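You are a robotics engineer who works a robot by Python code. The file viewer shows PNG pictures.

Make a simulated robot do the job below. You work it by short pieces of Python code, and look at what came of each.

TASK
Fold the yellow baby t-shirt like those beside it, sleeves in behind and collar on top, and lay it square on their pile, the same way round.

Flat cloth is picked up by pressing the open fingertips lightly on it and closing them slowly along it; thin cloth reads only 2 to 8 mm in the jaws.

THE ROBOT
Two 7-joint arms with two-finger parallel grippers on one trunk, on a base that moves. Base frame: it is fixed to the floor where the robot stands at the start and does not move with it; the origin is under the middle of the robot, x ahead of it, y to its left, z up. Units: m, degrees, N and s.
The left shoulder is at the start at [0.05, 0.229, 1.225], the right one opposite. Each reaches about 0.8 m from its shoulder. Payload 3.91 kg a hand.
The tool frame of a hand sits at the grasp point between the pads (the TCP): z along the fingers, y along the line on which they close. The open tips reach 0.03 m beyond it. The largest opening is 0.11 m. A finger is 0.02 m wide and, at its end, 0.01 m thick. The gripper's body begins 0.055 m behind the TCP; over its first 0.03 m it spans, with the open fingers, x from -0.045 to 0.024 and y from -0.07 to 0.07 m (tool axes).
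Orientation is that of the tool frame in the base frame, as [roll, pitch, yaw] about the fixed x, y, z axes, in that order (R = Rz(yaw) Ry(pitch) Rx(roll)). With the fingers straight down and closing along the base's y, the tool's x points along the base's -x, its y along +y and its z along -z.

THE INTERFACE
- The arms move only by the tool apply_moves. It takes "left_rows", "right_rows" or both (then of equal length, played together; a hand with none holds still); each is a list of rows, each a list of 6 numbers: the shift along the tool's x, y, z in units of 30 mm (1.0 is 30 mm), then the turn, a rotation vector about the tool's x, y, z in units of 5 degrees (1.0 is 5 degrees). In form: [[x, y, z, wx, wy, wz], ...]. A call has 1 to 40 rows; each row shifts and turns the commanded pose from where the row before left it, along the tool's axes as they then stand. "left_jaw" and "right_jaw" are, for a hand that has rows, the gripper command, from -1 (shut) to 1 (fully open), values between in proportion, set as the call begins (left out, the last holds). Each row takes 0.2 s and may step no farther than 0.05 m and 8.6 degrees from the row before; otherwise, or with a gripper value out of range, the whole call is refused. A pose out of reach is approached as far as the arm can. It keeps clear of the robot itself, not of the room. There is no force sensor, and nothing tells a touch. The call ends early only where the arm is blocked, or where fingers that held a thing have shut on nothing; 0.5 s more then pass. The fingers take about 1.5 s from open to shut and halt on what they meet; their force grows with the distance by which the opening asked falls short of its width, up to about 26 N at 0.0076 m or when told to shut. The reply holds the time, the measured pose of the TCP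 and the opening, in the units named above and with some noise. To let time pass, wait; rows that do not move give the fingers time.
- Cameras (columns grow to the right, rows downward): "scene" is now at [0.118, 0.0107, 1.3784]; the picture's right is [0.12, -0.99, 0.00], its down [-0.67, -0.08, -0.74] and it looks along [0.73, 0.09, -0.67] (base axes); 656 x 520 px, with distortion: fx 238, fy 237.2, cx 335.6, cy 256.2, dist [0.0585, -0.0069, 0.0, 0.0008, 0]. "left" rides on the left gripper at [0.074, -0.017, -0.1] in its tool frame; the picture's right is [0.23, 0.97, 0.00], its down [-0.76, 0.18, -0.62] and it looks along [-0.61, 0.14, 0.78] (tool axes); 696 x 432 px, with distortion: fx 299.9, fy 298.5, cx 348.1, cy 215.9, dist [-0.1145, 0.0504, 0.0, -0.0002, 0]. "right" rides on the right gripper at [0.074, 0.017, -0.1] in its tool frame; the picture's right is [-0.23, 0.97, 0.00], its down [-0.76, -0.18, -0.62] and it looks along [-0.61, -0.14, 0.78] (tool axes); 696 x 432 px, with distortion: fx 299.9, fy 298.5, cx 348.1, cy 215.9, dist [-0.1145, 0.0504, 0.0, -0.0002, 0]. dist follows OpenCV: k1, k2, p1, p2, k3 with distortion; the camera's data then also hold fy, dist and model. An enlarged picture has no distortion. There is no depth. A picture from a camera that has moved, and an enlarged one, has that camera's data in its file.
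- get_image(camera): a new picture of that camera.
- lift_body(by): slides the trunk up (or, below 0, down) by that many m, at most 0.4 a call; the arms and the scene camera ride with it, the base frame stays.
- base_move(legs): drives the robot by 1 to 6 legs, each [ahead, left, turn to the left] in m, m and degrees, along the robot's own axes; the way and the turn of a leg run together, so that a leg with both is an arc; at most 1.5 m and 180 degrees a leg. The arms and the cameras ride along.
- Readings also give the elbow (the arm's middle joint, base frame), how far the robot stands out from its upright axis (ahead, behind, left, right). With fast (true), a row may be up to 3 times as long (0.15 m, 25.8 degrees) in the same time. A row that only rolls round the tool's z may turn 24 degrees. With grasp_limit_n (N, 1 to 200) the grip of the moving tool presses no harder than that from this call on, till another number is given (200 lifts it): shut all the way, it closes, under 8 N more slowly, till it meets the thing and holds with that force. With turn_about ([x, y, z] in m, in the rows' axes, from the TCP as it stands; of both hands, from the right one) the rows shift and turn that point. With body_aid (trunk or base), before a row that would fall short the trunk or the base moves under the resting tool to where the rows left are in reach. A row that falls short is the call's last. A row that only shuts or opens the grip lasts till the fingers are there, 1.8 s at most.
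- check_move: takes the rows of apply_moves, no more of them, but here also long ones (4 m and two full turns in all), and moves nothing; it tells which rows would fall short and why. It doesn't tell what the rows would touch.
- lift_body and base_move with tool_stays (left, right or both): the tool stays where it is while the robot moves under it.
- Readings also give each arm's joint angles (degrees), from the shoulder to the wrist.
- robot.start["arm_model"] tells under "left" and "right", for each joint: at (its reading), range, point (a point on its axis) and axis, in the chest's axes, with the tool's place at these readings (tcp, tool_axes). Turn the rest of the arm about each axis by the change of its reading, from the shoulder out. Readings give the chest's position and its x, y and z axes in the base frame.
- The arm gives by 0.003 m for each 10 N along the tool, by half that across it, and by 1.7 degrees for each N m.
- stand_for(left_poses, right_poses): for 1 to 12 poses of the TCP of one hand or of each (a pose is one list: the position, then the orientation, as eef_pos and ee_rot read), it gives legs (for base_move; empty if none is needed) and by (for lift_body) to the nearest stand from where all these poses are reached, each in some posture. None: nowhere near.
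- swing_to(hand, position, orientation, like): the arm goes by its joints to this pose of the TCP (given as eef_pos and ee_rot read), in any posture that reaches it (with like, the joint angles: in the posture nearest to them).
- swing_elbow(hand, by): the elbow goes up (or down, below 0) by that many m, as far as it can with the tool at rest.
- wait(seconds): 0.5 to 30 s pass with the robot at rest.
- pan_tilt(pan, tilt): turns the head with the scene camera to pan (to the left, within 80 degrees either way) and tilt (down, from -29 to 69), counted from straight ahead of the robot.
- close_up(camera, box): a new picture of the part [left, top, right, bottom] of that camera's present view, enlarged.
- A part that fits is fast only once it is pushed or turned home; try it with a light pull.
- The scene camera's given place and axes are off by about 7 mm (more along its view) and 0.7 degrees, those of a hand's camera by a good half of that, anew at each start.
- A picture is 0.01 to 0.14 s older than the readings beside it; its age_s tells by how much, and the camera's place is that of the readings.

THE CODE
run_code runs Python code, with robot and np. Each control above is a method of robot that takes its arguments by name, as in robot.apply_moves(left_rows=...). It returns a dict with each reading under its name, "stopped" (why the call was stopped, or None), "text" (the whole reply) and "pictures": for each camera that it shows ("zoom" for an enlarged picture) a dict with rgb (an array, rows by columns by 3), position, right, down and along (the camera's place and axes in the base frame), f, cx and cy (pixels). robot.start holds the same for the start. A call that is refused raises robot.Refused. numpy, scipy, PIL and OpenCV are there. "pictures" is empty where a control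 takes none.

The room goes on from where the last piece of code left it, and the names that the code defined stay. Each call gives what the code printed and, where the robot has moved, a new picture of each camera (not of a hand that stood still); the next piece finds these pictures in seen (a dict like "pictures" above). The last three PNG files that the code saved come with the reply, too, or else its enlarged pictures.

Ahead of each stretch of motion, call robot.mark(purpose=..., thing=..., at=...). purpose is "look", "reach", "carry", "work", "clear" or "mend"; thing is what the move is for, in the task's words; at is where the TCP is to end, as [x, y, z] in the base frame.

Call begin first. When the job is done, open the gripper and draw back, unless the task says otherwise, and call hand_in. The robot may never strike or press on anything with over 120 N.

Request:
begin()

```text
The code runs in /workdir/runs/start0.
time: 0.0
left_eef_pos: [0.3991, 0.1255, 1.0965]
left_ee_rot: [179.9, -0.4, -179.8]
left_gripper_width: 0.11
left_joint angles: [109.9, 38.1, -101.6, 112.9, -75.0, 85.1, -107.3]
left_elbow: [0.2922, 0.405, 1.308]
right_eef_pos: [0.5307, -0.225, 0.9737]
right_ee_rot: [179.7, 0.5, 180.0]
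right_gripper_width: 0.11
right_joint angles: [48.7, 23.5, -30.9, 83.1, 42.8, -115.1, 27.8]
right_elbow: [0.278, -0.3429, 1.0471]
trunk travel left (down, up): [-0.445, 0.058]
robot x, y, heading: [-0.0006, -0.0015, -0.0]
stands out: [0.58, 0.3, 0.47, 0.42]
chest position: [-0.0, -0.0, 1.2247]
chest axes: [[1.0, 0.0, 0.0], [0.0, 1.0, 0.0], [0.0, 0.0, 1.0]]
head pan, tilt: [6.9, 42.4]
at 0 s; pictures: scene, right, left
```

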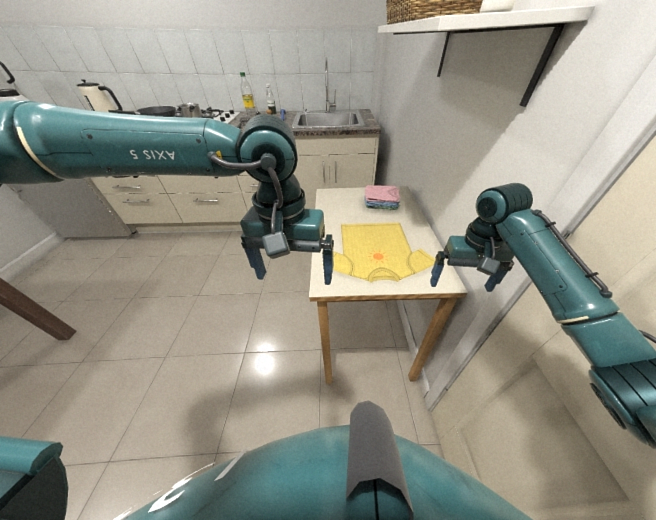

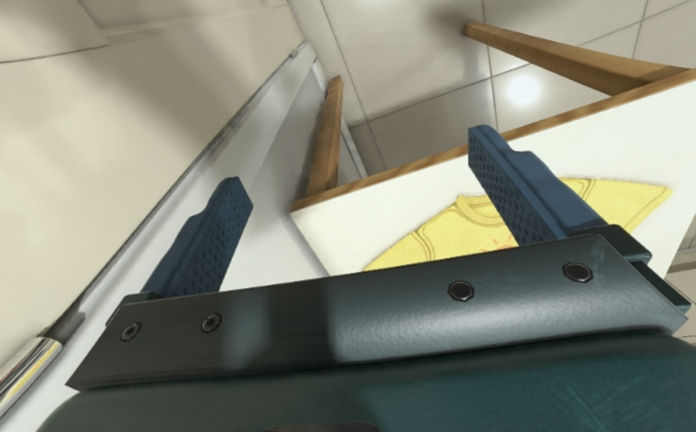

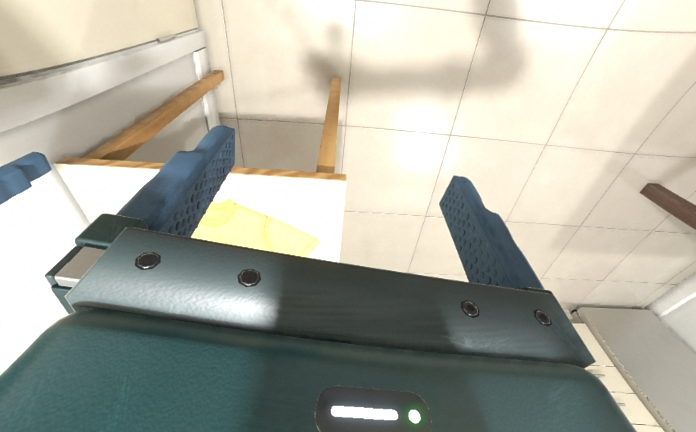

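```python
import json
s=robot.start
print({k:v for k,v in s.items() if k not in ('pictures','text')})
for c,p in s['pictures'].items():
    print(c,{k:v for k,v in p.items() if k!='rgb'})
r=robot.close_up(camera='scene',box=[300,170,470,310])
print(r['text'])
z1=r['pictures']['zoom']; print({k:v for k,v in z1.items() if k!='rgb'}, z1['rgb'].shape)
r=robot.close_up(camera='scene',box=[350,175,416,220])
z2=r['pictures']['zoom']; print({k:v for k,v in z2.items() if k!='rgb'})
```

```text
{'stopped': None, 'time': 0.0, 'left_eef_pos': [0.3991, 0.1255, 1.0965], 'left_ee_rot': [179.9, -0.4, -179.8], 'left_gripper_width': 0.11, 'left_joint angles': [109.9, 38.1, -101.6, 112.9, -75.0, 85.1, -107.3], 'left_elbow': [0.2922, 0.405, 1.308], 'right_eef_pos': [0.5307, -0.225, 0.9737], 'right_ee_rot': [179.7, 0.5, 180.0], 'right_gripper_width': 0.11, 'right_joint angles': [48.7, 23.5, -30.9, 83.1, 42.8, -115.1, 27.8], 'right_elbow': [0.278, -0.3429, 1.0471], 'trunk travel left (down, up)': [-0.445, 0.058], 'robot x, y, heading': [-0.0006, -0.0015, -0.0], 'stands out': [0.58, 0.3, 0.47, 0.42], 'chest position': [-0.0, -0.0, 1.2247], 'chest axes': [[1.0, 0.0, 0.0], [0.0, 1.0, 0.0], [0.0, 0.0, 1.0]], 'head pan, tilt': [6.9, 42.4], 'arm_model': {'left': {'at': [109.85, 38.1, -101.61, 112.91, -75.01, 85.13, -107.26], 'range': [[-66.0, 170.0], [-23.0, 147.0], [-147.0, 147.0], [2.0, 144.0], [-164.0, 164.0], [-115.0, 115.0], [-172.0, 172.0]], 'point': [[0.05, 0.1646, 0.0], [0.05, 0.229, 0.0], [0.1188, 0.2864, 0.0249], [0.2922, 0.4049, 0.0832], [0.3394, 0.319, 0.0796], [0.4003, 0.1252, 0.0614], [0.4, 0.1253, 0.0064]], 'axis': [[0.0, -1.0, 0.0], [-0.3396, 0.0, 0.9406], [-0.7402, -0.617, -0.2673], [0.2159, 0.1584, -0.9635], [-0.2984, 0.9502, 0.0893], [0.9539, 0.3001, -0.0055], [0.0065, -0.0026,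 1.0]], 'slides': [False, False, False, False, False, False, False], 'tcp': [0.3991, 0.1257, -0.1286], 'tool_axes': [[-1.0, -0.0035, 0.0065], [-0.0035, 1.0, 0.0026], [-0.0065, 0.0026, -1.0]]}, 'right': {'at': [48.65, 23.48, -30.92, 83.15, 42.79, -115.06, 27.83], 'range': [[-66.0, 170.0], [-23.0, 147.0], [-147.0, 147.0], [2.0, 144.0], [-164.0, 164.0], [-115.0, 115.0], [-172.0, 172.0]], 'point': [[0.05, -0.1646, 0.0], [0.05, -0.229, 0.0], [0.114, -0.2661, -0.0564], [0.2779, -0.3431, -0.1777], [0.3664, -0.3118, -0.1494], [0.529, -0.226, -0.0611], [0.5295, -0.2257, -0.1161]], 'axis': [[0.0, -1.0, 0.0], [-0.6606, 0.0, -0.7507], [0.6885, -0.3985, -0.6059], [0.0829, -0.7868, 0.6116], [0.7974, 0.4204, 0.4328], [0.4668, -0.8843, -0.0011], [0.0086, 0.0057, -0.9999]], 'slides': [False, False, False, False, False, False, False], 'tcp': [0.5307, -0.2249, -0.2511], 'tool_axes': [[-1.0, 0.0, -0.0086], [0.0, 1.0, 0.0057], [0.0086, 0.0057, -0.9999]]}}}
scene {'position': array([0.118 , 0.0107, 1.3784]), 'right': array([ 0.1197, -0.9928,  0.    ]), 'down': array([-0.6696, -0.0807, -0.7383]), 'along': array([ 0.733 ,  0.0884, -0.6744]), 'f': 238.0, 'cx': 335.6, 'cy': 256.2, 'fy': 237.2, 'dist': array([ 0.0585, -0.0069,  0.    ,  0.0008,  0.    ]), 'model': 'radial', 'age_s': 0.04}
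right {'position': array([ 0.4559, -0.2079,  1.0734]), 'right': array([0.2273, 0.9738, 0.0061]), 'down': array([ 0.7568, -0.1806,  0.6282]), 'along': array([ 0.6128, -0.1381, -0.778 ]), 'f': 299.9, 'cx': 348.1, 'cy': 215.9, 'fy': 298.5, 'dist': array([-0.1145,  0.0504,  0.    , -0.0002,  0.    ]), 'model': 'radial', 'age_s': 0.018}
left {'position': array([0.3263, 0.1078, 1.1973]), 'right': array([-0.2306,  0.973 ,  0.0028]), 'down': array([0.7654, 0.1796, 0.618 ]), 'along': array([ 0.6008,  0.1446, -0.7862]), 'f': 299.9, 'cx': 348.1, 'cy': 215.9, 'fy': 298.5, 'dist': array([-0.1145,  0.0504,  0.    , -0.0002,  0.    ]), 'model': 'radial', 'age_s': 0.017}
3.73 times; it has an f, cx and cy of its own
{'position': array([0.118 , 0.0107, 1.3784]), 'right': array([ 0.1197, -0.9928,  0.    ]), 'down': array([-0.6696, -0.0807, -0.7383]), 'along': array([ 0.733 ,  0.0884, -0.6744]), 'f': 888.6, 'cx': 148.1, 'cy': 320.2, 'age_s': 0.04} (521, 656, 3)
{'position': array([0.118 , 0.0107, 1.3784]), 'right': array([ 0.1197, -0.9928,  0.    ]), 'down': array([-0.6696, -0.0807, -0.7383]), 'along': array([ 0.733 ,  0.0884, -0.6744]), 'f': 2387.6, 'cx': -143.5, 'cy': 847.0, 'age_s': 0.04}
at 0 s; pictures: 002_zoom.png, 003_zoom.png
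```

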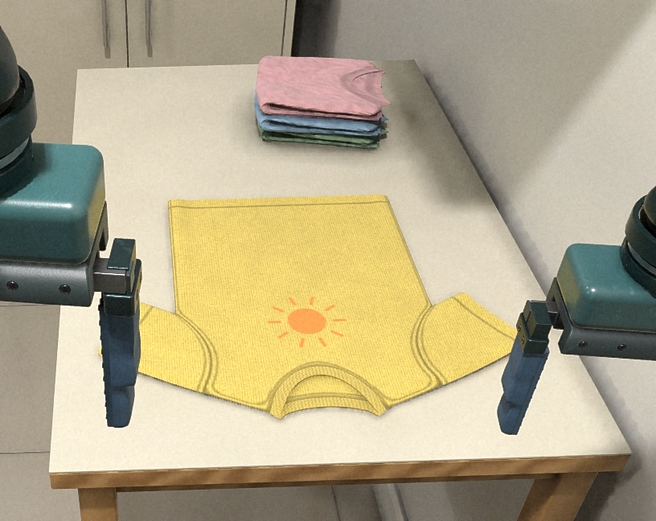

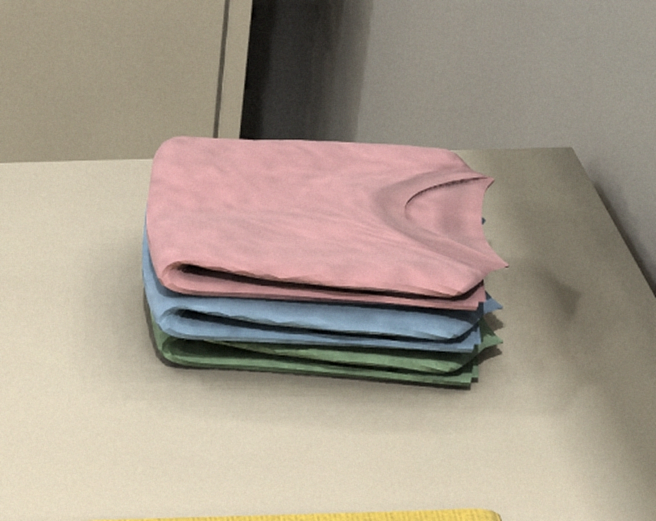

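```python
import cv2
from PIL import Image
def ray(p,u,v):
    f=p['f']; fy=p.get('fy',f)
    K=np.array([[f,0,p['cx']],[0,fy,p['cy']],[0,0,1]])
    d=p.get('dist',None)
    if d is None: x,y=(u-p['cx'])/f,(v-p['cy'])/fy
    else:
        x,y=cv2.undistortPointsIter(np.array([[[u,v]]],float),K,np.array(d,float),None,None,(3,100,1e-9))[0,0]
    r=np.array(p['along'])+x*np.array(p['right'])+y*np.array(p['down'])
    return np.array(p['position'],float), r/np.linalg.norm(r)
def onz(p,u,v,z):
    o,r=ray(p,u,v); return o+r*(z-o[2])/r[2]
def tri(*obs):
    A=np.zeros((3,3));b=np.zeros(3);rs=[]
    for p,u,v in obs:
        o,r=ray(p,u,v); M=np.eye(3)-np.outer(r,r); A+=M;b+=M@o; rs.append((o,M))
    x=np.linalg.solve(A,b)
    return x,[round(float(np.linalg.norm(M@(x-o))),4) for o,M in rs]
def proj(p,X):
    X=np.atleast_2d(X)-np.array(p['position'])
    c=np.stack([X@np.array(p['right']),X@np.array(p['down']),X@np.array(p['along'])],1)
    f=p['f']; fy=p.get('fy',f)
    x=c[:,0]/c[:,2];y=c[:,1]/c[:,2]
    d=p.get('dist',None)
    if d is not None:
        r2=x*x+y*y;k=1+d[0]*r2+d[1]*r2*r2+d[4]*r2**3
        x,y=x*k+2*d[2]*x*y+d[3]*(r2+2*x*x), y*k+d[2]*(r2+2*y*y)+2*d[3]*x*y
    return np.stack([f*x+p['cx'],fy*y+p['cy']],1)
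np.set_printoptions(precision=4,suppress=True)
P=s['pictures']
print(tri((z1,50,474),(P['left'],346,179)))
print(tri((z1,631,455),(P['left'],57,163),(P['right'],291,211)))
print(tri((z1,631,455),(P['right'],291,211)))
print(tri((P['left'],319,241),(P['right'],670,188)))
r=robot.close_up(camera='scene',box=[325,215,445,295]); z3=r['pictures']['zoom']
r=robot.close_up(camera='right',box=[280,60,696,300]); z4=r['pictures']['zoom']
r=robot.close_up(camera='left',box=[40,120,370,280]); z5=r['pictures']['zoom']
```

```text
(array([0.613 , 0.1674, 0.716 ]), [0.0059, 0.0059])
(array([ 0.6836, -0.3521,  0.7402]), [0.0122, 0.0059, 0.0113])
(array([ 0.6437, -0.3273,  0.795 ]), [0.0102, 0.0102])
(array([0.7338, 0.1458, 0.7727]), [0.0072, 0.0072])
at 0 s; pictures: 004_zoom.png, 005_zoom.png, 006_zoom.png
```

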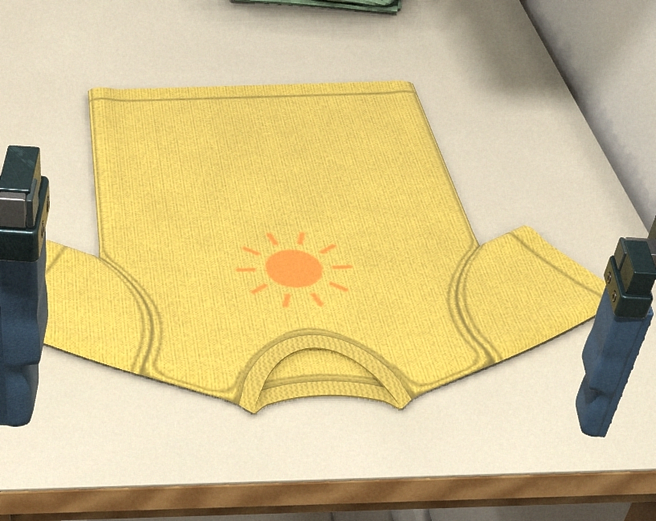

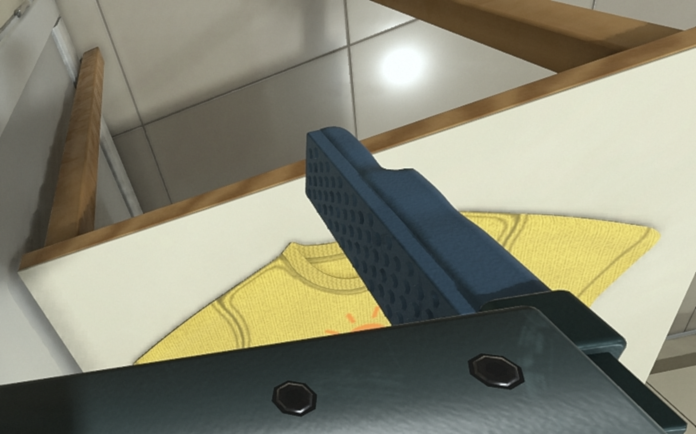

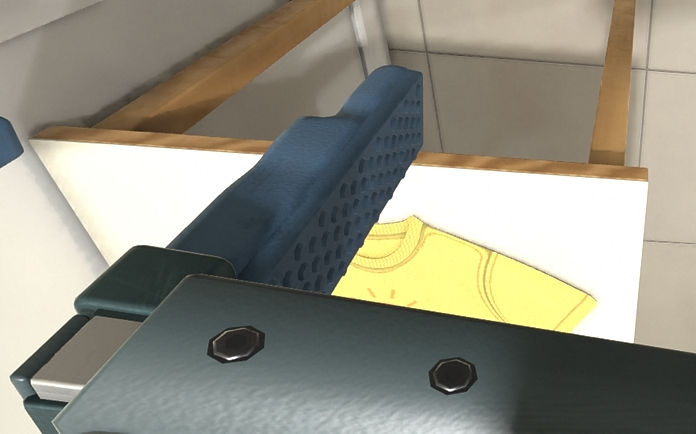

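```python
print('FL',tri((z1,50,474),(z5,647,181)))
print('FR',tri((z1,631,455),(z5,31,139),(z4,20,269)))
print('FR',tri((z5,31,139),(z4,20,269)))
print('FR',tri((z1,631,455),(z4,20,269)))
print('sleeveL',tri((z5,597,299),(z4,659,233)))
print('collarL',tri((z5,413,215),(z3,256,412)))
print('collarR',tri((z4,290,243),(z3,404,408)))
print('shoulder L',tri((z4,523,214),(z3,140,371),(z5,492,251)))
print('shoulder R',tri((z4,218,297),(z3,492,363)))
for z in (0.72,0.75,0.78):
    print(z,[onz(z1,*uv,z)[:2] for uv in [(50,474),(631,455),(414,60),(77,70)]])
# floor: legs
print(onz(P['scene'],329,383,0),onz(P['scene'],413,380,0), onz(P['left'],336,78,0), onz(P['left'],218,72,0),onz(P['right'],467,27,0),onz(P['right'],336,77,0))
```

```text
FL (array([0.6296, 0.1715, 0.6945]), [0.0049, 0.0049])
FR (array([ 0.6806, -0.3506,  0.7449]), [0.0114, 0.0049, 0.011])
FR (array([ 0.674 , -0.3374,  0.7552]), [0.0055, 0.0055])
FR (array([ 0.6463, -0.3292,  0.7919]), [0.0101, 0.0101])
sleeveL (array([0.7348, 0.1481, 0.7725]), [0.0099, 0.0099])
collarL (array([ 0.7226, -0.0501,  0.6984]), [0.0038, 0.0038])
collarR (array([ 0.6652, -0.129 ,  0.7948]), [0.008, 0.008])
shoulder L (array([0.6891, 0.0371, 0.7763]), [0.0107, 0.0103, 0.0094])
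shoulder R (array([ 0.698 , -0.1828,  0.8037]), [0.0064, 0.0064])
0.72 [array([0.6136, 0.1617]), array([ 0.7011, -0.3772]), array([ 1.5044, -0.2552]), array([1.4051, 0.2796])]
0.75 [array([0.5911, 0.1549]), array([ 0.6745, -0.3596]), array([ 1.4413, -0.2431]), array([1.3464, 0.2674])]
0.78 [array([0.5685, 0.148 ]), array([ 0.648 , -0.3419]), array([ 1.3781, -0.231 ]), array([1.2878, 0.2551])]
[0.6072 0.1057 0.    ] [ 0.6798 -0.3416  0.    ] [0.6019 0.1295 0.    ] [ 0.6753 -0.3131  0.    ] [0.6381 0.1423 0.    ] [ 0.6977 -0.2998  0.    ]
at 0 s; pictures: none, as the robot has not moved
```

```python
zt=0.75
pts={'hemL':(z3,90,89),'hemR':(z3,413,81),'pitL':(z3,99,254),'pitR':(z3,480,244),'slR_low':(z3,525,226),'slR_tip':(z3,607,293),'shL':(z3,140,371),'shR':(z3,492,363),'colL':(z3,256,412),'colR':(z3,404,408),'sun':(z3,294,269)}
FL=onz(z1,50,474,zt);FR=onz(z1,631,455,zt);BR=onz(z1,414,60,zt);BL=onz(z1,77,70,zt)
U=(BL-FL)+(BR-FR);U/=np.linalg.norm(U);V=np.array([-U[1],U[0],0])
print('heading',np.degrees(np.arctan2(U[1],U[0])))
tf=lambda p:np.array([(p-FL)@U,(p-FL)@V])
for n,p in dict(FL=FL,FR=FR,BR=BR,BL=BL).items():print(n,p,tf(p))
for n,(p,u,v) in pts.items():
    w=onz(p,u,v,zt);print(n,w,tf(w))
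print('pile bottom',[tf(onz(z2,u,v,zt)) for u,v in [(160,364),(472,388)]])
for h in (0.04,0.05,0.06):
    print(h,[tf(onz(z2,u,v,zt+h)) for u,v in [(160,140),(455,150),(494,180),(508,267),(480,285),(160,268)]])
S=P['scene']
for uv in [(68,338),(130,237),(240,230),(60,240),(0,280),(430,405),(395,300)]: print(uv,onz(S,*uv,0))
r=robot.close_up(camera='scene',box=[0,180,330,440])
```

```text
heading 8.556377852180026
FL [0.5911 0.1549 0.75  ] [0. 0.]
FR [ 0.6745 -0.3596  0.75  ] [ 0.006  -0.5211]
BR [ 1.4413 -0.2431  0.75  ] [ 0.7815 -0.52  ]
BL [1.3464 0.2674 0.75  ] [ 0.7637 -0.0011]
hemL [1.0218 0.0935 0.75  ] [ 0.4168 -0.1248]
hemR [ 1.0658 -0.1738  0.75  ] [ 0.4205 -0.3956]
pitL [0.8181 0.0661 0.75  ] [ 0.2113 -0.1216]
pitR [ 0.8618 -0.2058  0.75  ] [ 0.2141 -0.3969]
slR_low [ 0.8861 -0.2408  0.75  ] [ 0.2329 -0.4352]
slR_tip [ 0.82   -0.2873  0.75  ] [ 0.1606 -0.4713]
shL [0.7076 0.0285 0.75  ] [ 0.0964 -0.1423]
shR [ 0.7424 -0.2001  0.75  ] [ 0.0968 -0.3735]
colL [ 0.6811 -0.0469  0.75  ] [ 0.059  -0.2129]
colR [ 0.6957 -0.14    0.75  ] [ 0.0596 -0.3071]
sun [ 0.8188 -0.0722  0.75  ] [ 0.1914 -0.2585]
pile bottom [array([ 0.5528, -0.2549]), array([ 0.5257, -0.4063])]
0.04 [array([ 0.7164, -0.2717]), array([ 0.7   , -0.4286]), array([ 0.6652, -0.4418]), array([ 0.573 , -0.4278]), array([ 0.5557, -0.4099]), array([ 0.5771, -0.2545])]
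0.05 [array([ 0.6959, -0.2683]), array([ 0.6798, -0.4226]), array([ 0.6456, -0.4355]), array([ 0.555 , -0.4218]), array([ 0.5379, -0.4042]), array([ 0.559 , -0.2514])]
0.06 [array([ 0.6754, -0.2649]), array([ 0.6596, -0.4165]), array([ 0.6259, -0.4292]), array([ 0.5369, -0.4157]), array([ 0.5201, -0.3984]), array([ 0.5409, -0.2483])]
(68, 338) [0.7028 1.6929 0.    ]
(130, 237) [1.65   2.0732 0.    ]
(240, 230) [1.8796 1.1545 0.    ]
(60, 240) [1.5368 2.6069 0.    ]
(0, 280) [1.0714 2.5715 0.    ]
(430, 405) [ 0.5727 -0.4098  0.    ]
(395, 300) [ 1.2068 -0.2832  0.    ]
at 0 s; pictures: 007_zoom.png
```

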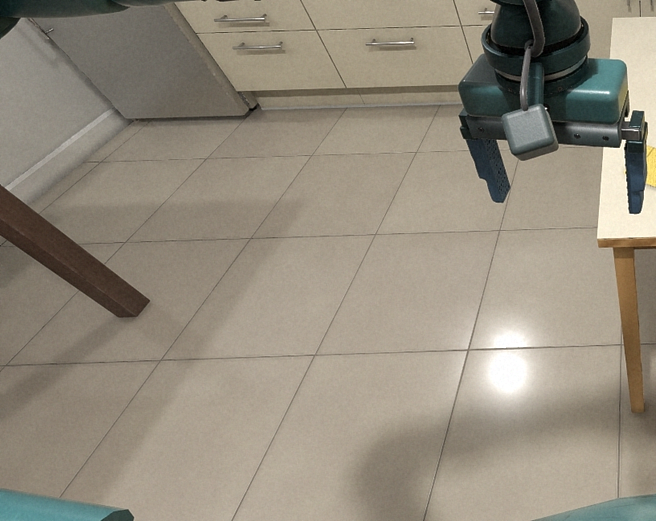

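```python
from scipy.spatial.transform import Rotation as Rot, Slerp
from scipy.optimize import least_squares
AM=s['arm_model']
def fk(h,q,allp=False):
    m=AM[h];R=np.eye(3);t=np.zeros(3);ps=[]
    for i in range(7):
        a=np.array(m['axis'][i]);a=a/np.linalg.norm(a);p=np.array(m['point'][i])
        ps.append(R@p+t)
        Ri=Rot.from_rotvec(a*np.radians(q[i]-m['at'][i])).as_matrix()
        t=R@(p-Ri@p)+t;R=R@Ri
    T=R@np.array(m['tcp'])+t;Rt=R@np.array(m['tool_axes']).T
    return (T,Rt,ps) if allp else (T,Rt)
def ik(h,p,R,q0,w=0.0005,qref=None):
    lo,hi=np.array(AM[h]['range']).T
    qref=np.array(q0 if qref is None else qref,float)
    def f(q):
        T,Rt=fk(h,q)
        return np.r_[(T-p)*100,Rot.from_matrix(Rt@R.T).as_rotvec()*20,(q-qref)*w]
    r=least_squares(f,np.clip(q0,lo+1.1,hi-1.1),bounds=(lo+1,hi-1))
    T,Rt=fk(h,r.x)
    return r.x,np.linalg.norm(T-p),np.degrees(Rot.from_matrix(Rt@R.T).magnitude())
for h in ('left','right'):
    T,Rt,ps=fk(h,AM[h]['at'],True);ps=np.array(ps)
    print(h,np.linalg.norm(ps[3]-ps[1]),np.linalg.norm(ps[5]-ps[3]),np.linalg.norm(T-ps[5]))
    print(fk(h,[45,20,-20,80,10,-60,0]))
# visible floor bounds
for uv in [(110,515),(200,465),(270,440),(330,425),(430,440),(500,470),(545,510)]:
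    print(uv,onz(S,*uv,0),onz(S,*uv,0.3),onz(S,*uv,0.75))
```

```text
left 0.31068294127615054 0.3006541867328642 0.19000444731637203
(array([ 0.7022,  0.2732, -0.1646]), array([[-0.48  ,  0.1056,  0.8709],
       [ 0.3393,  0.9378,  0.0733],
       [-0.809 ,  0.3306, -0.486 ]]))
right 0.31070003218538617 0.3005980372524079 0.19001078916735228
(array([ 0.7023, -0.2733, -0.1645]), array([[-0.4801, -0.1054,  0.8708],
       [-0.3394,  0.9378, -0.0736],
       [-0.8089, -0.3309, -0.486 ]]))
(110, 515) [0.0716 0.864  0.    ] [0.0817 0.6783 0.3   ] [0.0968 0.3997 0.75  ]
(200, 465) [0.232  0.6076 0.    ] [0.2072 0.4777 0.3   ] [0.17   0.2828 0.75  ]
(270, 440) [0.3416 0.3397 0.    ] [0.2929 0.2681 0.3   ] [0.2199 0.1607 0.75  ]
(330, 425) [0.4271 0.0753 0.    ] [0.3598 0.0612 0.3   ] [0.2589 0.0401 0.75  ]
(430, 440) [ 0.4318 -0.3836  0.    ] [ 0.3635 -0.2978  0.3   ] [ 0.261  -0.1691  0.75  ]
(500, 470) [ 0.3731 -0.6526  0.    ] [ 0.3176 -0.5083  0.3   ] [ 0.2343 -0.2917  0.75  ]
(545, 510) [ 0.2811 -0.7733  0.    ] [ 0.2456 -0.6027  0.3   ] [ 0.1923 -0.3467  0.75  ]
at 0 s; pictures: none, as the robot has not moved
```

```python
ST=dict(s)
def upd(r):
    global ST
    ST=dict(ST); ST.update({k:v for k,v in r.items() if k!='pictures'}); return r
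def pose(h):
    return np.array(ST[h+'_eef_pos'],float),Rot.from_euler('xyz',ST[h+'_ee_rot'],degrees=True).as_matrix()
def Rz(a): return Rot.from_euler('z',a,degrees=True).as_matrix()
def down(psi):  # fingers down, tool x (camera side) at heading psi
    return Rot.from_euler('xyz',[180,0,psi],degrees=True).as_matrix()
def torows(p0,R0,poses):
    rows=[];p,R=p0,R0
    for q,Q in poses:
        rows.append(list(R.T@(q-p)/0.03)+list(np.degrees(Rot.from_matrix(R.T@Q).as_rotvec())/5));p,R=q,Q
    return [[float(x) for x in r] for r in rows]
def ease(n):
    t=np.arange(1,n+1)/n; return 0.5*t+0.5*(1-np.cos(np.pi*t))/2
def line(p0,R0,p1,R1,n,e=True):
    w=Rot.from_matrix(R1@R0.T).as_rotvec()
    return [(p0+(p1-p0)*t,Rot.from_rotvec(w*t).as_matrix()@R0) for t in (ease(n) if e else np.arange(1,n+1)/n)]
def show():
    for k in ('stopped','time','left_eef_pos','left_ee_rot','left_gripper_width','left_joint angles','left_elbow','right_eef_pos','right_ee_rot','right_gripper_width','right_joint angles','right_elbow','robot x, y, heading','chest position','stands out'): print(k,ST.get(k))
p0,R0=pose('right');p1=np.array([0.46,-0.18,1.0])
rows=torows(p0,R0,line(p0,R0,p1,down(270),15))
print(robot.check_move(right_rows=rows)['text'])
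robot.mark(purpose='reach',thing='yellow baby t-shirt',at=p1.tolist())
r=upd(robot.apply_moves(right_rows=rows,right_jaw=-0.2));show()
```

```text
every row is in reach
stopped stopped in row 4 (right hand): the arm was blocked; the commanded pose is now the measured one
time 2.1
left_eef_pos [0.3987, 0.125, 1.0957]
left_ee_rot [179.8, -0.4, -179.8]
left_gripper_width 0.11
left_joint angles [109.8, 38.1, -101.6, 113.0, -75.0, 85.1, -107.2]
left_elbow [0.2922, 0.405, 1.308]
right_eef_pos [0.5204, -0.2149, 0.9732]
right_ee_rot [179.7, 0.2, -168.6]
right_gripper_width 0.0437
right_joint angles [49.3, 25.4, -35.0, 85.9, 47.1, -114.3, 20.9]
right_elbow [0.2771, -0.3521, 1.0511]
robot x, y, heading [-0.0006, -0.0016, -0.0]
chest position [0.0001, -0.0004, 1.2243]
stands out [0.57, 0.3, 0.47, 0.43]
at 2 s; pictures: scene, right
```

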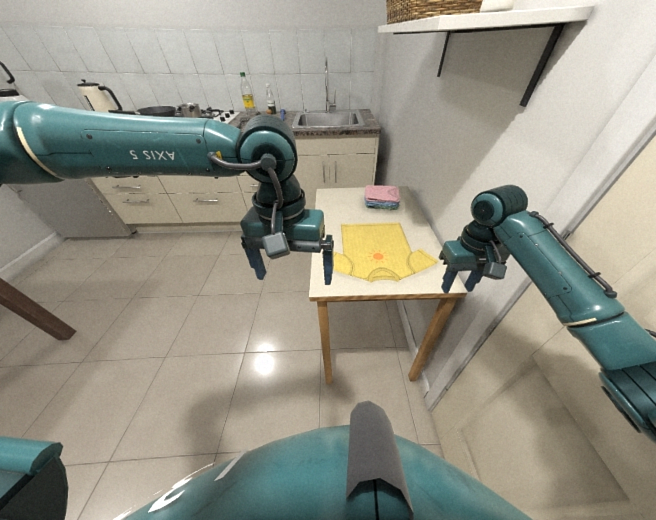

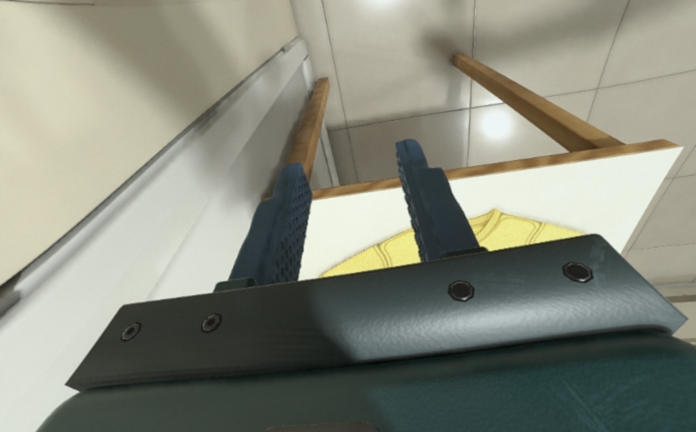

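```python
print(r['text'])
A=seen
r1=robot.close_up(camera='scene',box=[450,220,656,480])
r2=robot.close_up(camera='right',box=[0,0,348,432])
for uv in [(430,405),(470,440),(500,470),(420,385),(405,335),(395,300)]:
    w=onz(S,*uv,0);print(uv,w,tf(w+[0,0,0.75]))
Rc=A['right']
for uv in [(305,40),(330,128),(150,0),(297,38)]:
    w=onz(Rc,*uv,0);print(uv,w,tf(w+[0,0,0.75]))
print(tf(np.array(ST['right_elbow'])))
```

```text
time: 2.1
left_eef_pos: [0.3987, 0.125, 1.0957]
left_ee_rot: [179.8, -0.4, -179.8]
left_gripper_width: 0.11
left_joint angles: [109.8, 38.1, -101.6, 113.0, -75.0, 85.1, -107.2]
left_elbow: [0.2922, 0.405, 1.308]
right_eef_pos: [0.5204, -0.2149, 0.9732]
right_ee_rot: [179.7, 0.2, -168.6]
right_gripper_width: 0.0437
right_joint angles: [49.3, 25.4, -35.0, 85.9, 47.1, -114.3, 20.9]
right_elbow: [0.2771, -0.3521, 1.0511]
right joints allow a turn about the tool's z of: [150.0, -200.0]
trunk travel left (down, up): [-0.444, 0.059]
robot x, y, heading: [-0.0006, -0.0016, -0.0]
stands out: [0.57, 0.3, 0.47, 0.43]
chest position: [0.0001, -0.0004, 1.2243]
chest axes: [[1.0, -0.0001, -0.0001], [0.0001, 1.0, 0.0004], [0.0001, -0.0004, 1.0]]
head pan, tilt: [6.9, 42.4]
stopped in row 4 (right hand): the arm was blocked; the commanded pose is now the measured one
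(430, 405) [ 0.5727 -0.4098  0.    ] [-0.1022 -0.5556]
(470, 440) [ 0.4578 -0.5615  0.    ] [-0.2384 -0.6886]
(500, 470) [ 0.3731 -0.6526  0.    ] [-0.3357 -0.7661]
(420, 385) [ 0.6597 -0.3749  0.    ] [-0.011  -0.5341]
(405, 335) [ 0.9411 -0.3263  0.    ] [ 0.2746 -0.5279]
(395, 300) [ 1.2068 -0.2832  0.    ] [ 0.5437 -0.5248]
(305, 40) [ 0.5757 -0.3499  0.    ] [-0.0902 -0.4968]
(330, 128) [ 0.8781 -0.289   0.    ] [ 0.2178 -0.4816]
(150, 0) [ 0.4444 -0.8067  0.    ] [-0.2881 -0.9291]
(297, 38) [ 0.5688 -0.3748  0.    ] [-0.1008 -0.5204]
[-0.3859 -0.4546]
at 2 s; pictures: 011_zoom.png, 012_zoom.png
```

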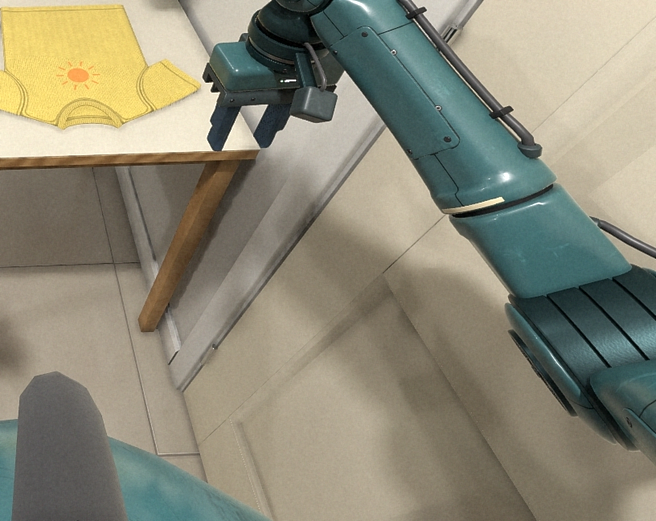

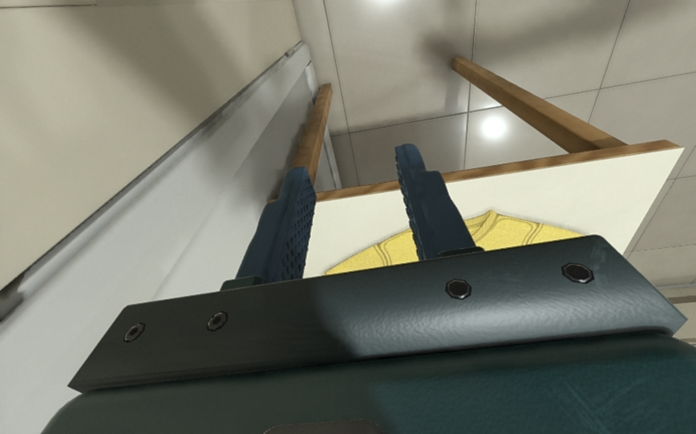

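```python
def twist(dx,dy,th):
    t=np.radians(th)
    if abs(t)<1e-6: return [dx,dy,th]
    Vm=np.array([[np.sin(t)/t,-(1-np.cos(t))/t],[(1-np.cos(t))/t,np.sin(t)/t]])
    a=np.linalg.solve(Vm,[dx,dy]);return [float(a[0]),float(a[1]),float(th)]
leg2=twist(0.70,0.24,-81.4);print(leg2)
robot.mark(purpose='reach',thing='yellow baby t-shirt',at=[0.67,0.21,0.97])
r=upd(robot.base_move(legs=[[0.10,0.52,0],leg2]));show()
```

```text
[0.40761607458838267, 0.6954499619239921, -81.4]
stopped None
time 13.4
left_eef_pos [0.9916, 0.4411, 1.0955]
left_ee_rot [179.8, -0.4, 102.6]
left_gripper_width 0.11
left_joint angles [109.8, 38.1, -101.6, 113.0, -75.0, 85.1, -107.2]
left_elbow [1.242, 0.605, 1.307]
right_eef_pos [0.6854, 0.2494, 0.9732]
right_ee_rot [179.8, 0.2, 113.8]
right_gripper_width 0.0437
right_joint angles [49.3, 25.5, -35.0, 85.9, 47.1, -114.3, 20.9]
right_elbow [0.4993, 0.4579, 1.0511]
robot x, y, heading [0.7841, 0.804, -77.5]
chest position [0.7834, 0.8036, 1.2247]
stands out [0.57, 0.3, 0.47, 0.43]
at 13 s; pictures: scene, right, left
```

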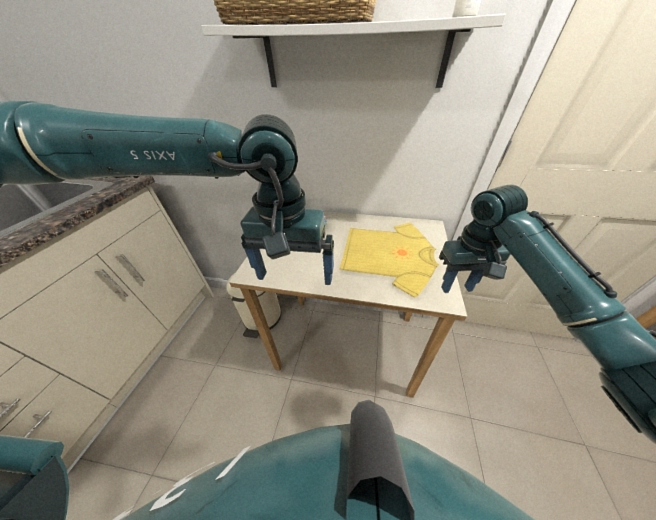

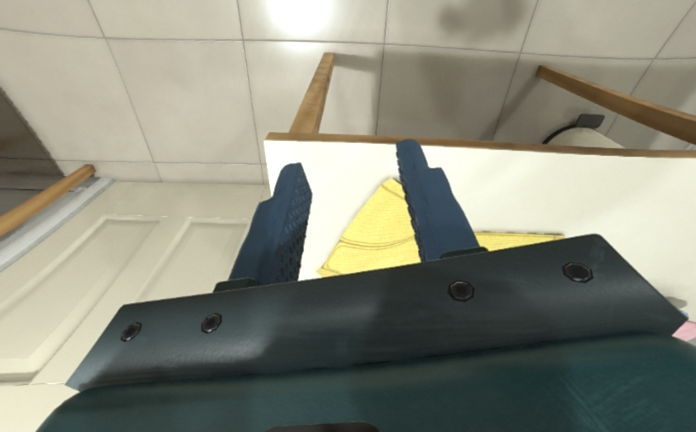

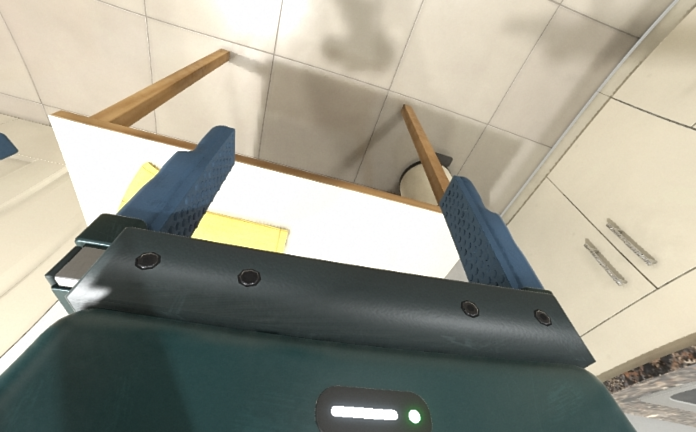

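```python
B=r['pictures']
zb=robot.close_up(camera='scene',box=[325,205,475,325])['pictures']['zoom']
def base():
    x,y,h=ST['robot x, y, heading'];return np.array([x,y,0.]),h
def W(p):
    b,h=base();return b+Rz(h)@np.array(p,float)
def L(p):
    b,h=base();return Rz(-h)@(np.array(p,float)-b)
b,hd=base()
p0,R0=pose('right');p1=W([0.47,-0.19,0.98])
rows=torows(p0,R0,line(p0,R0,p1,down(270+hd),13))
print(robot.check_move(right_rows=rows)['text'])
robot.mark(purpose='reach',thing='yellow baby t-shirt',at=p1.tolist())
r=upd(robot.apply_moves(right_rows=rows));show()
```

```text
every row is in reach
stopped None
time 16.5
left_eef_pos [0.9919, 0.4411, 1.0954]
left_ee_rot [179.9, -0.4, 102.6]
left_gripper_width 0.11
left_joint angles [109.9, 38.1, -101.6, 113.0, -75.0, 85.1, -107.2]
left_elbow [1.242, 0.605, 1.307]
right_eef_pos [0.701, 0.3036, 0.981]
right_ee_rot [180.0, 0.0, -167.3]
right_gripper_width 0.0437
right_joint angles [61.2, 38.8, -60.7, 99.2, 69.3, -102.8, -38.0]
right_elbow [0.4429, 0.4461, 1.1109]
robot x, y, heading [0.7842, 0.804, -77.5]
chest position [0.7838, 0.8036, 1.2245]
stands out [0.53, 0.3, 0.47, 0.48]
at 16 s; pictures: scene, right, 015_zoom.png
```

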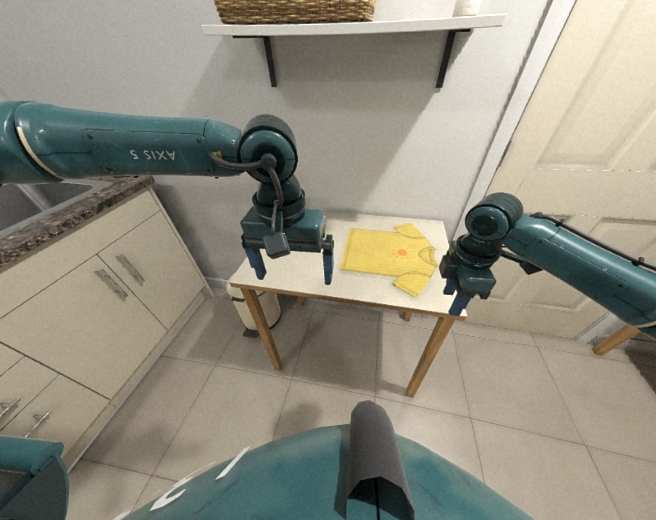

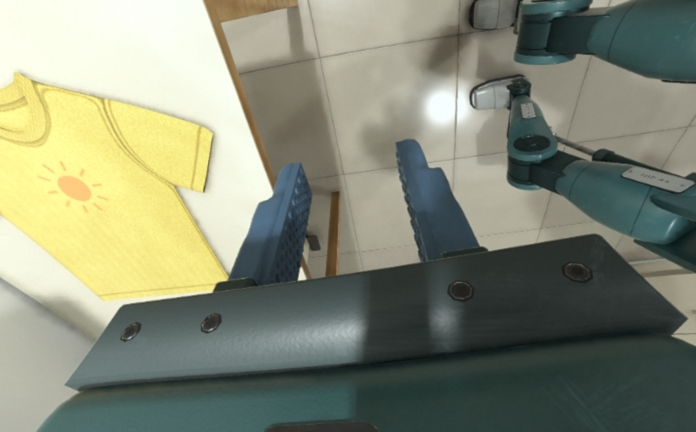

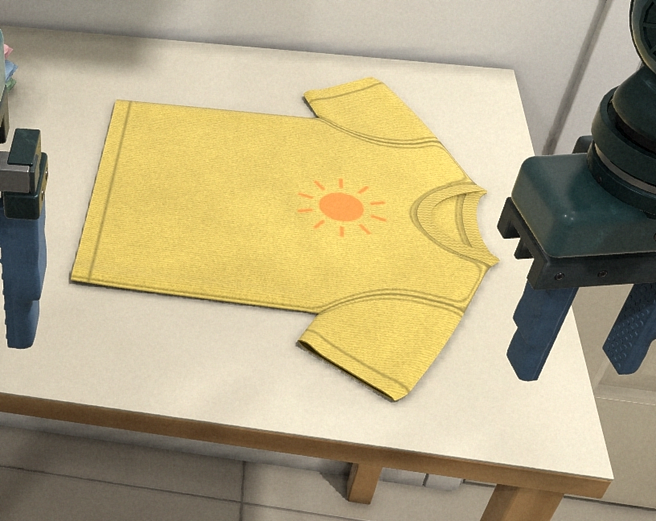

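```python
C=r['pictures'];Rc=C['right']
for uv,z in [((470,97),0.02),((470,15),0.02),((507,165),0.4),((507,165),0.5),((520,30),0.45),((620,225),0.7),((640,75),0.7)]:
    print(uv,L(onz(Rc,*uv,z)))
obs={'hemL':[(z3,90,89),(zb,70,281),(Rc,226,287)],
'hemR':[(z3,413,81),(zb,116,99),(Rc,104,300)],
'colL':[(z3,256,412),(zb,499,262),(Rc,17,73)],
'colR':[(z3,404,408),(zb,487,191)],
'sun':[(z3,294,269),(zb,341,207),(Rc,74,188)],
'slR_low':[(z3,525,226),(zb,303,93)],
'slL_tip':[(zb,397,401),(Rc,213,133),(z5,597,299),(z4,659,233)],
'slL_low':[(zb,297,342),(Rc,204,191)],
'FL':[(z1,50,474),(zb,613,480),(B['right'],264,140),(B['left'],49,115),(z5,647,181)],
'FR':[(z1,631,455),(zb,514,69),(z5,31,139),(z4,20,269)],
'BL':[(z1,77,70),(B['scene'],229,282)]}
for k,o in obs.items():
    if k in('hemL',): o=o[:2]
    print(k,*tri(*o))
```

```text
Traceback (most recent call last):
  File "code10", line 2, in <module>
    C=r['pictures'];Rc=C['right']
                       ~^^^^^^^^^
KeyError: 'right'
at 16 s; pictures: none, as the robot has not moved
```

```python
def snap(*cams):
    return {c:robot.get_image(camera=c)['pictures'][c] for c in cams}
print(B.keys(), seen.keys())
C=dict(seen);Rc=C['right']
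C['left']=snap('left')['left']
for uv,z in [((470,97),0.02),((470,15),0.02),((507,165),0.4),((507,165),0.5),((520,30),0.45),((620,225),0.7),((640,75),0.7)]:
    print(uv,L(onz(Rc,*uv,z)))
obs={'hemL':[(z3,90,89),(zb,70,281)],
'hemR':[(z3,413,81),(zb,116,99),(Rc,104,300)],
'colL':[(z3,256,412),(zb,499,262),(Rc,17,73)],
'colR':[(z3,404,408),(zb,487,191)],
'sun':[(z3,294,269),(zb,341,207),(Rc,74,188)],
'slR_low':[(z3,525,226),(zb,303,93)],
'slL_tip':[(zb,397,401),(Rc,213,133),(z5,597,299),(z4,659,233)],
'slL_low':[(zb,297,342),(Rc,204,191)],
'FL':[(z1,50,474),(zb,613,480),(C['left'],49,115),(z5,647,181)],
'FR':[(z1,631,455),(zb,514,69),(z5,31,139),(z4,20,269)],
'BL':[(z1,77,70),(C['scene'],229,282)]}
for k,o in obs.items():
    print(k,*tri(*o))
```

```text
dict_keys([]) dict_keys(['scene', 'right', 'left'])
(470, 97) [0.1049 0.1315 0.02  ]
(470, 15) [ 0.1044 -0.1248  0.02  ]
(507, 165) [0.13   0.1907 0.4   ]
(507, 165) [0.1774 0.124  0.5   ]
(520, 30) [ 0.1526 -0.1375  0.45  ]
(620, 225) [0.0554 0.1604 0.7   ]
(640, 75) [ 0.1197 -0.1051  0.7   ]
hemL [1.0147 0.0969 0.748 ] [0.0068, 0.0068]
hemR [ 1.0591 -0.1622  0.758 ] [0.0103, 0.0138, 0.018]
colL [ 0.678  -0.0419  0.7532] [0.0047, 0.0127, 0.0118]
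colR [ 0.6836 -0.1341  0.7554] [0.0064, 0.0064]
sun [ 0.8152 -0.0664  0.7567] [0.0058, 0.0117, 0.0136]
slR_low [ 0.8699 -0.2334  0.7564] [0.0061, 0.0061]
slL_tip [0.743  0.1538 0.7666] [0.0076, 0.0105, 0.0128, 0.0084]
slL_low [0.8184 0.1322 0.7811] [0.0061, 0.0061]
FL [0.5915 0.1637 0.7464] [0.0083, 0.0086, 0.0058, 0.0057]
FR [ 0.6664 -0.3394  0.7607] [0.0131, 0.0047, 0.0072, 0.01]
BL [1.369  0.2748 0.7342] [0.0044, 0.0044]
at 16 s; pictures: none, as the robot has not moved
```

```python
b,hd=base()
p1=W([0.47,0.19,0.98]);eul=Rot.from_matrix(down(90+hd)).as_euler('xyz',degrees=True)
robot.mark(purpose='reach',thing='yellow baby t-shirt',at=p1.tolist())
r=upd(robot.swing_to(hand='left',position=p1.tolist(),orientation=eul.tolist(),like=ST['right_joint angles']));show()
```

```text
stopped None
time 21.3
left_eef_pos [1.0721, 0.3867, 0.98]
left_ee_rot [-179.9, 0.1, 12.7]
left_gripper_width 0.11
left_joint angles [60.3, 39.2, -60.0, 99.5, 69.0, -103.0, -37.9]
left_elbow [1.2441, 0.6249, 1.1099]
right_eef_pos [0.7004, 0.304, 0.9801]
right_ee_rot [180.0, 0.0, -167.5]
right_gripper_width 0.0437
right_joint angles [60.9, 38.9, -60.8, 99.3, 69.2, -102.7, -37.8]
right_elbow [0.4421, 0.447, 1.111]
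robot x, y, heading [0.7842, 0.804, -77.5]
chest position [0.7838, 0.8037, 1.2253]
stands out [0.54, 0.3, 0.48, 0.48]
at 21 s; pictures: scene, left
```

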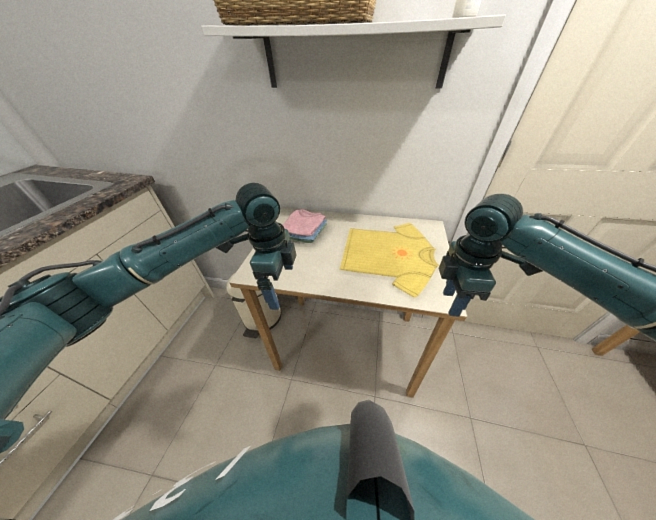

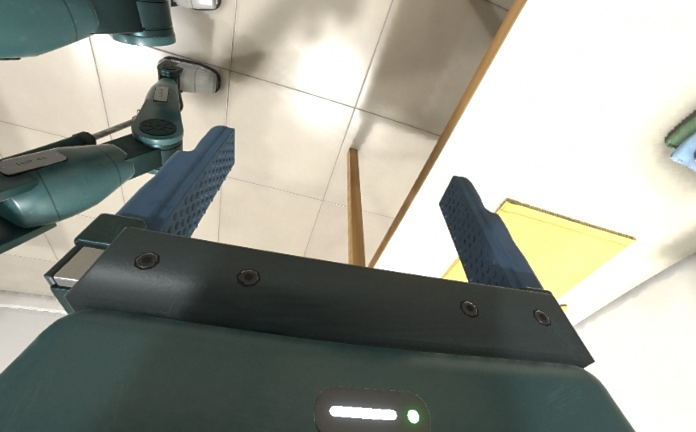

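```python
D=dict(seen)
zp=robot.close_up(camera='scene',box=[270,198,340,254])['pictures']['zoom']
zl=robot.close_up(camera='left',box=[0,0,348,216])['pictures']['zoom']
print('knee',L(tri((Rc,533,143),(D['left'],158,126))[0]),'toe',L(tri((Rc,470,97),(D['left'],220,10))[0]))
for uv,z in [((220,80),0.02),((183,130),0.45),((175,25),0.45),((80,195),0.7),((50,40),0.7)]:
    print(uv,L(onz(D['left'],*uv,z)))
```

```text
knee [0.1855 0.0148 0.6113] toe [0.0964 0.131  0.0253]
(220, 80) [ 0.083  -0.0807  0.02  ]
(183, 130) [ 0.1473 -0.0696  0.45  ]
(175, 25) [0.1504 0.1429 0.45  ]
(80, 195) [ 0.0852 -0.0905  0.7   ]
(50, 40) [0.1285 0.1422 0.7   ]
at 21 s; pictures: 022_zoom.png, 023_zoom.png
```

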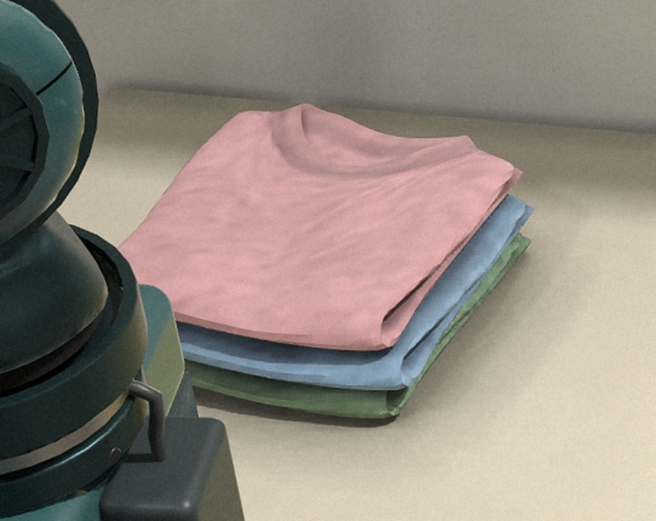

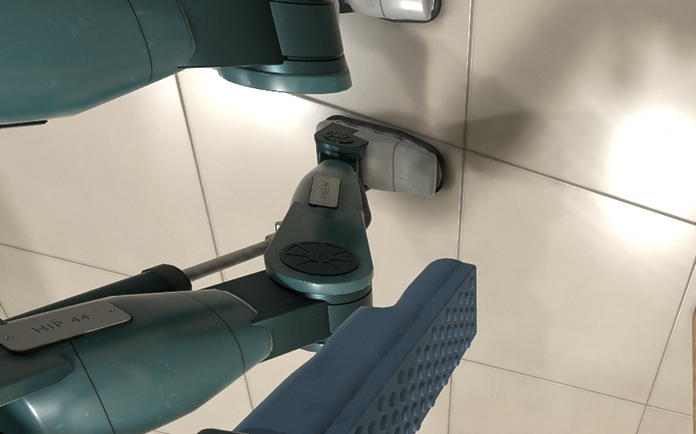

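```python
TH=8.4;U=Rz(TH)@[1,0,0];V=Rz(TH)@[0,1,0];FL=np.array([0.5915,0.1637,0])
tgt=FL+U*0.245+V*0.26
dl=L(tgt);b,hd=base();leg=twist(dl[0],dl[1],TH-90-hd);print(tgt,leg)
robot.mark(purpose='reach',thing='yellow baby t-shirt',at=(tgt+Rz(TH-90)@[0.47,0.19,0.98]).tolist())
r=upd(robot.base_move(legs=[leg]));show()
b,hd=base();print((b-FL)@U,(b-FL)@V)
```

```text
[0.7959 0.4567 0.    ] [0.3437320610010893, -0.05150691651910523, -4.099999999999994]
stopped None
time 23.8
left_eef_pos [1.0599, 0.039, 0.9797]
left_ee_rot [-179.9, 0.1, 9.5]
left_gripper_width 0.11
left_joint angles [60.4, 39.2, -60.0, 99.5, 69.0, -102.9, -38.0]
left_elbow [1.2449, 0.2679, 1.11]
right_eef_pos [0.6852, -0.0233, 0.98]
right_ee_rot [180.0, 0.0, -170.6]
right_gripper_width 0.0437
right_joint angles [60.9, 38.9, -60.8, 99.3, 69.2, -102.7, -37.8]
right_elbow [0.4349, 0.1331, 1.1111]
robot x, y, heading [0.7938, 0.4715, -80.4]
chest position [0.7949, 0.471, 1.2253]
stands out [0.54, 0.3, 0.48, 0.48]
0.24509414914992272 0.2749454274078319
at 24 s; pictures: scene, right, left
```

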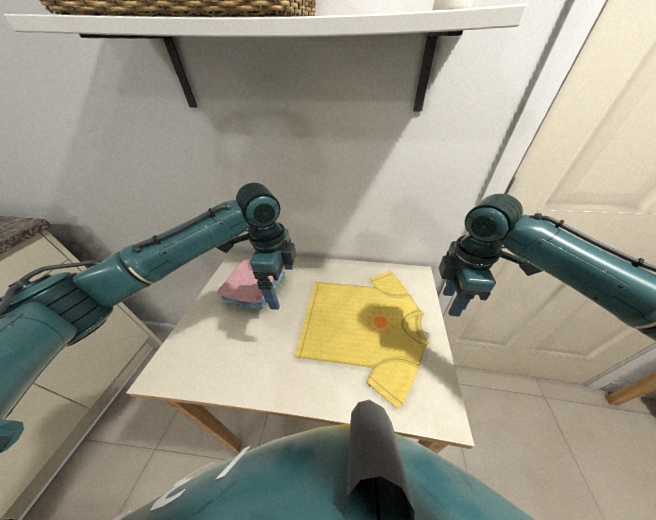

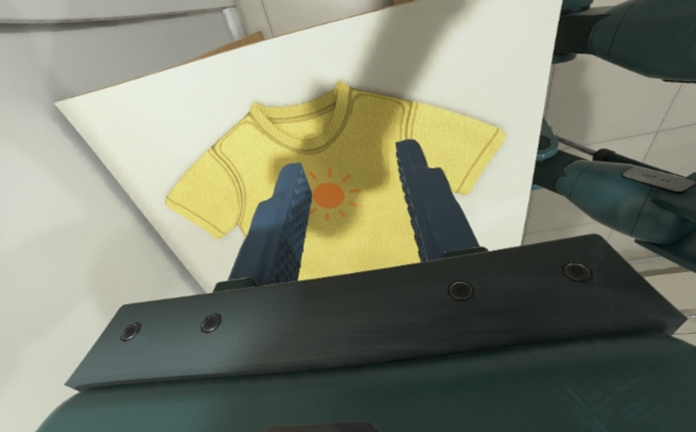

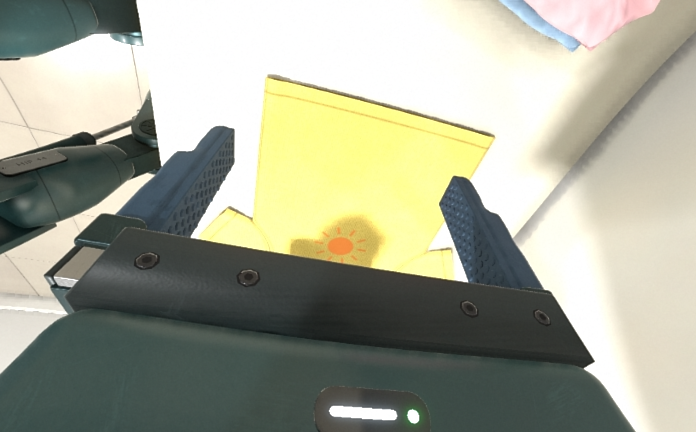

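```python
E=dict(seen)
ze=robot.close_up(camera='scene',box=[280,255,480,415])['pictures']['zoom']
zer=robot.close_up(camera='right',box=[150,50,530,285])['pictures']['zoom']
zep=robot.close_up(camera='scene',box=[205,245,305,325])['pictures']['zoom']
```

```text
at 24 s; pictures: 026_zoom.png, 027_zoom.png, 028_zoom.png
```

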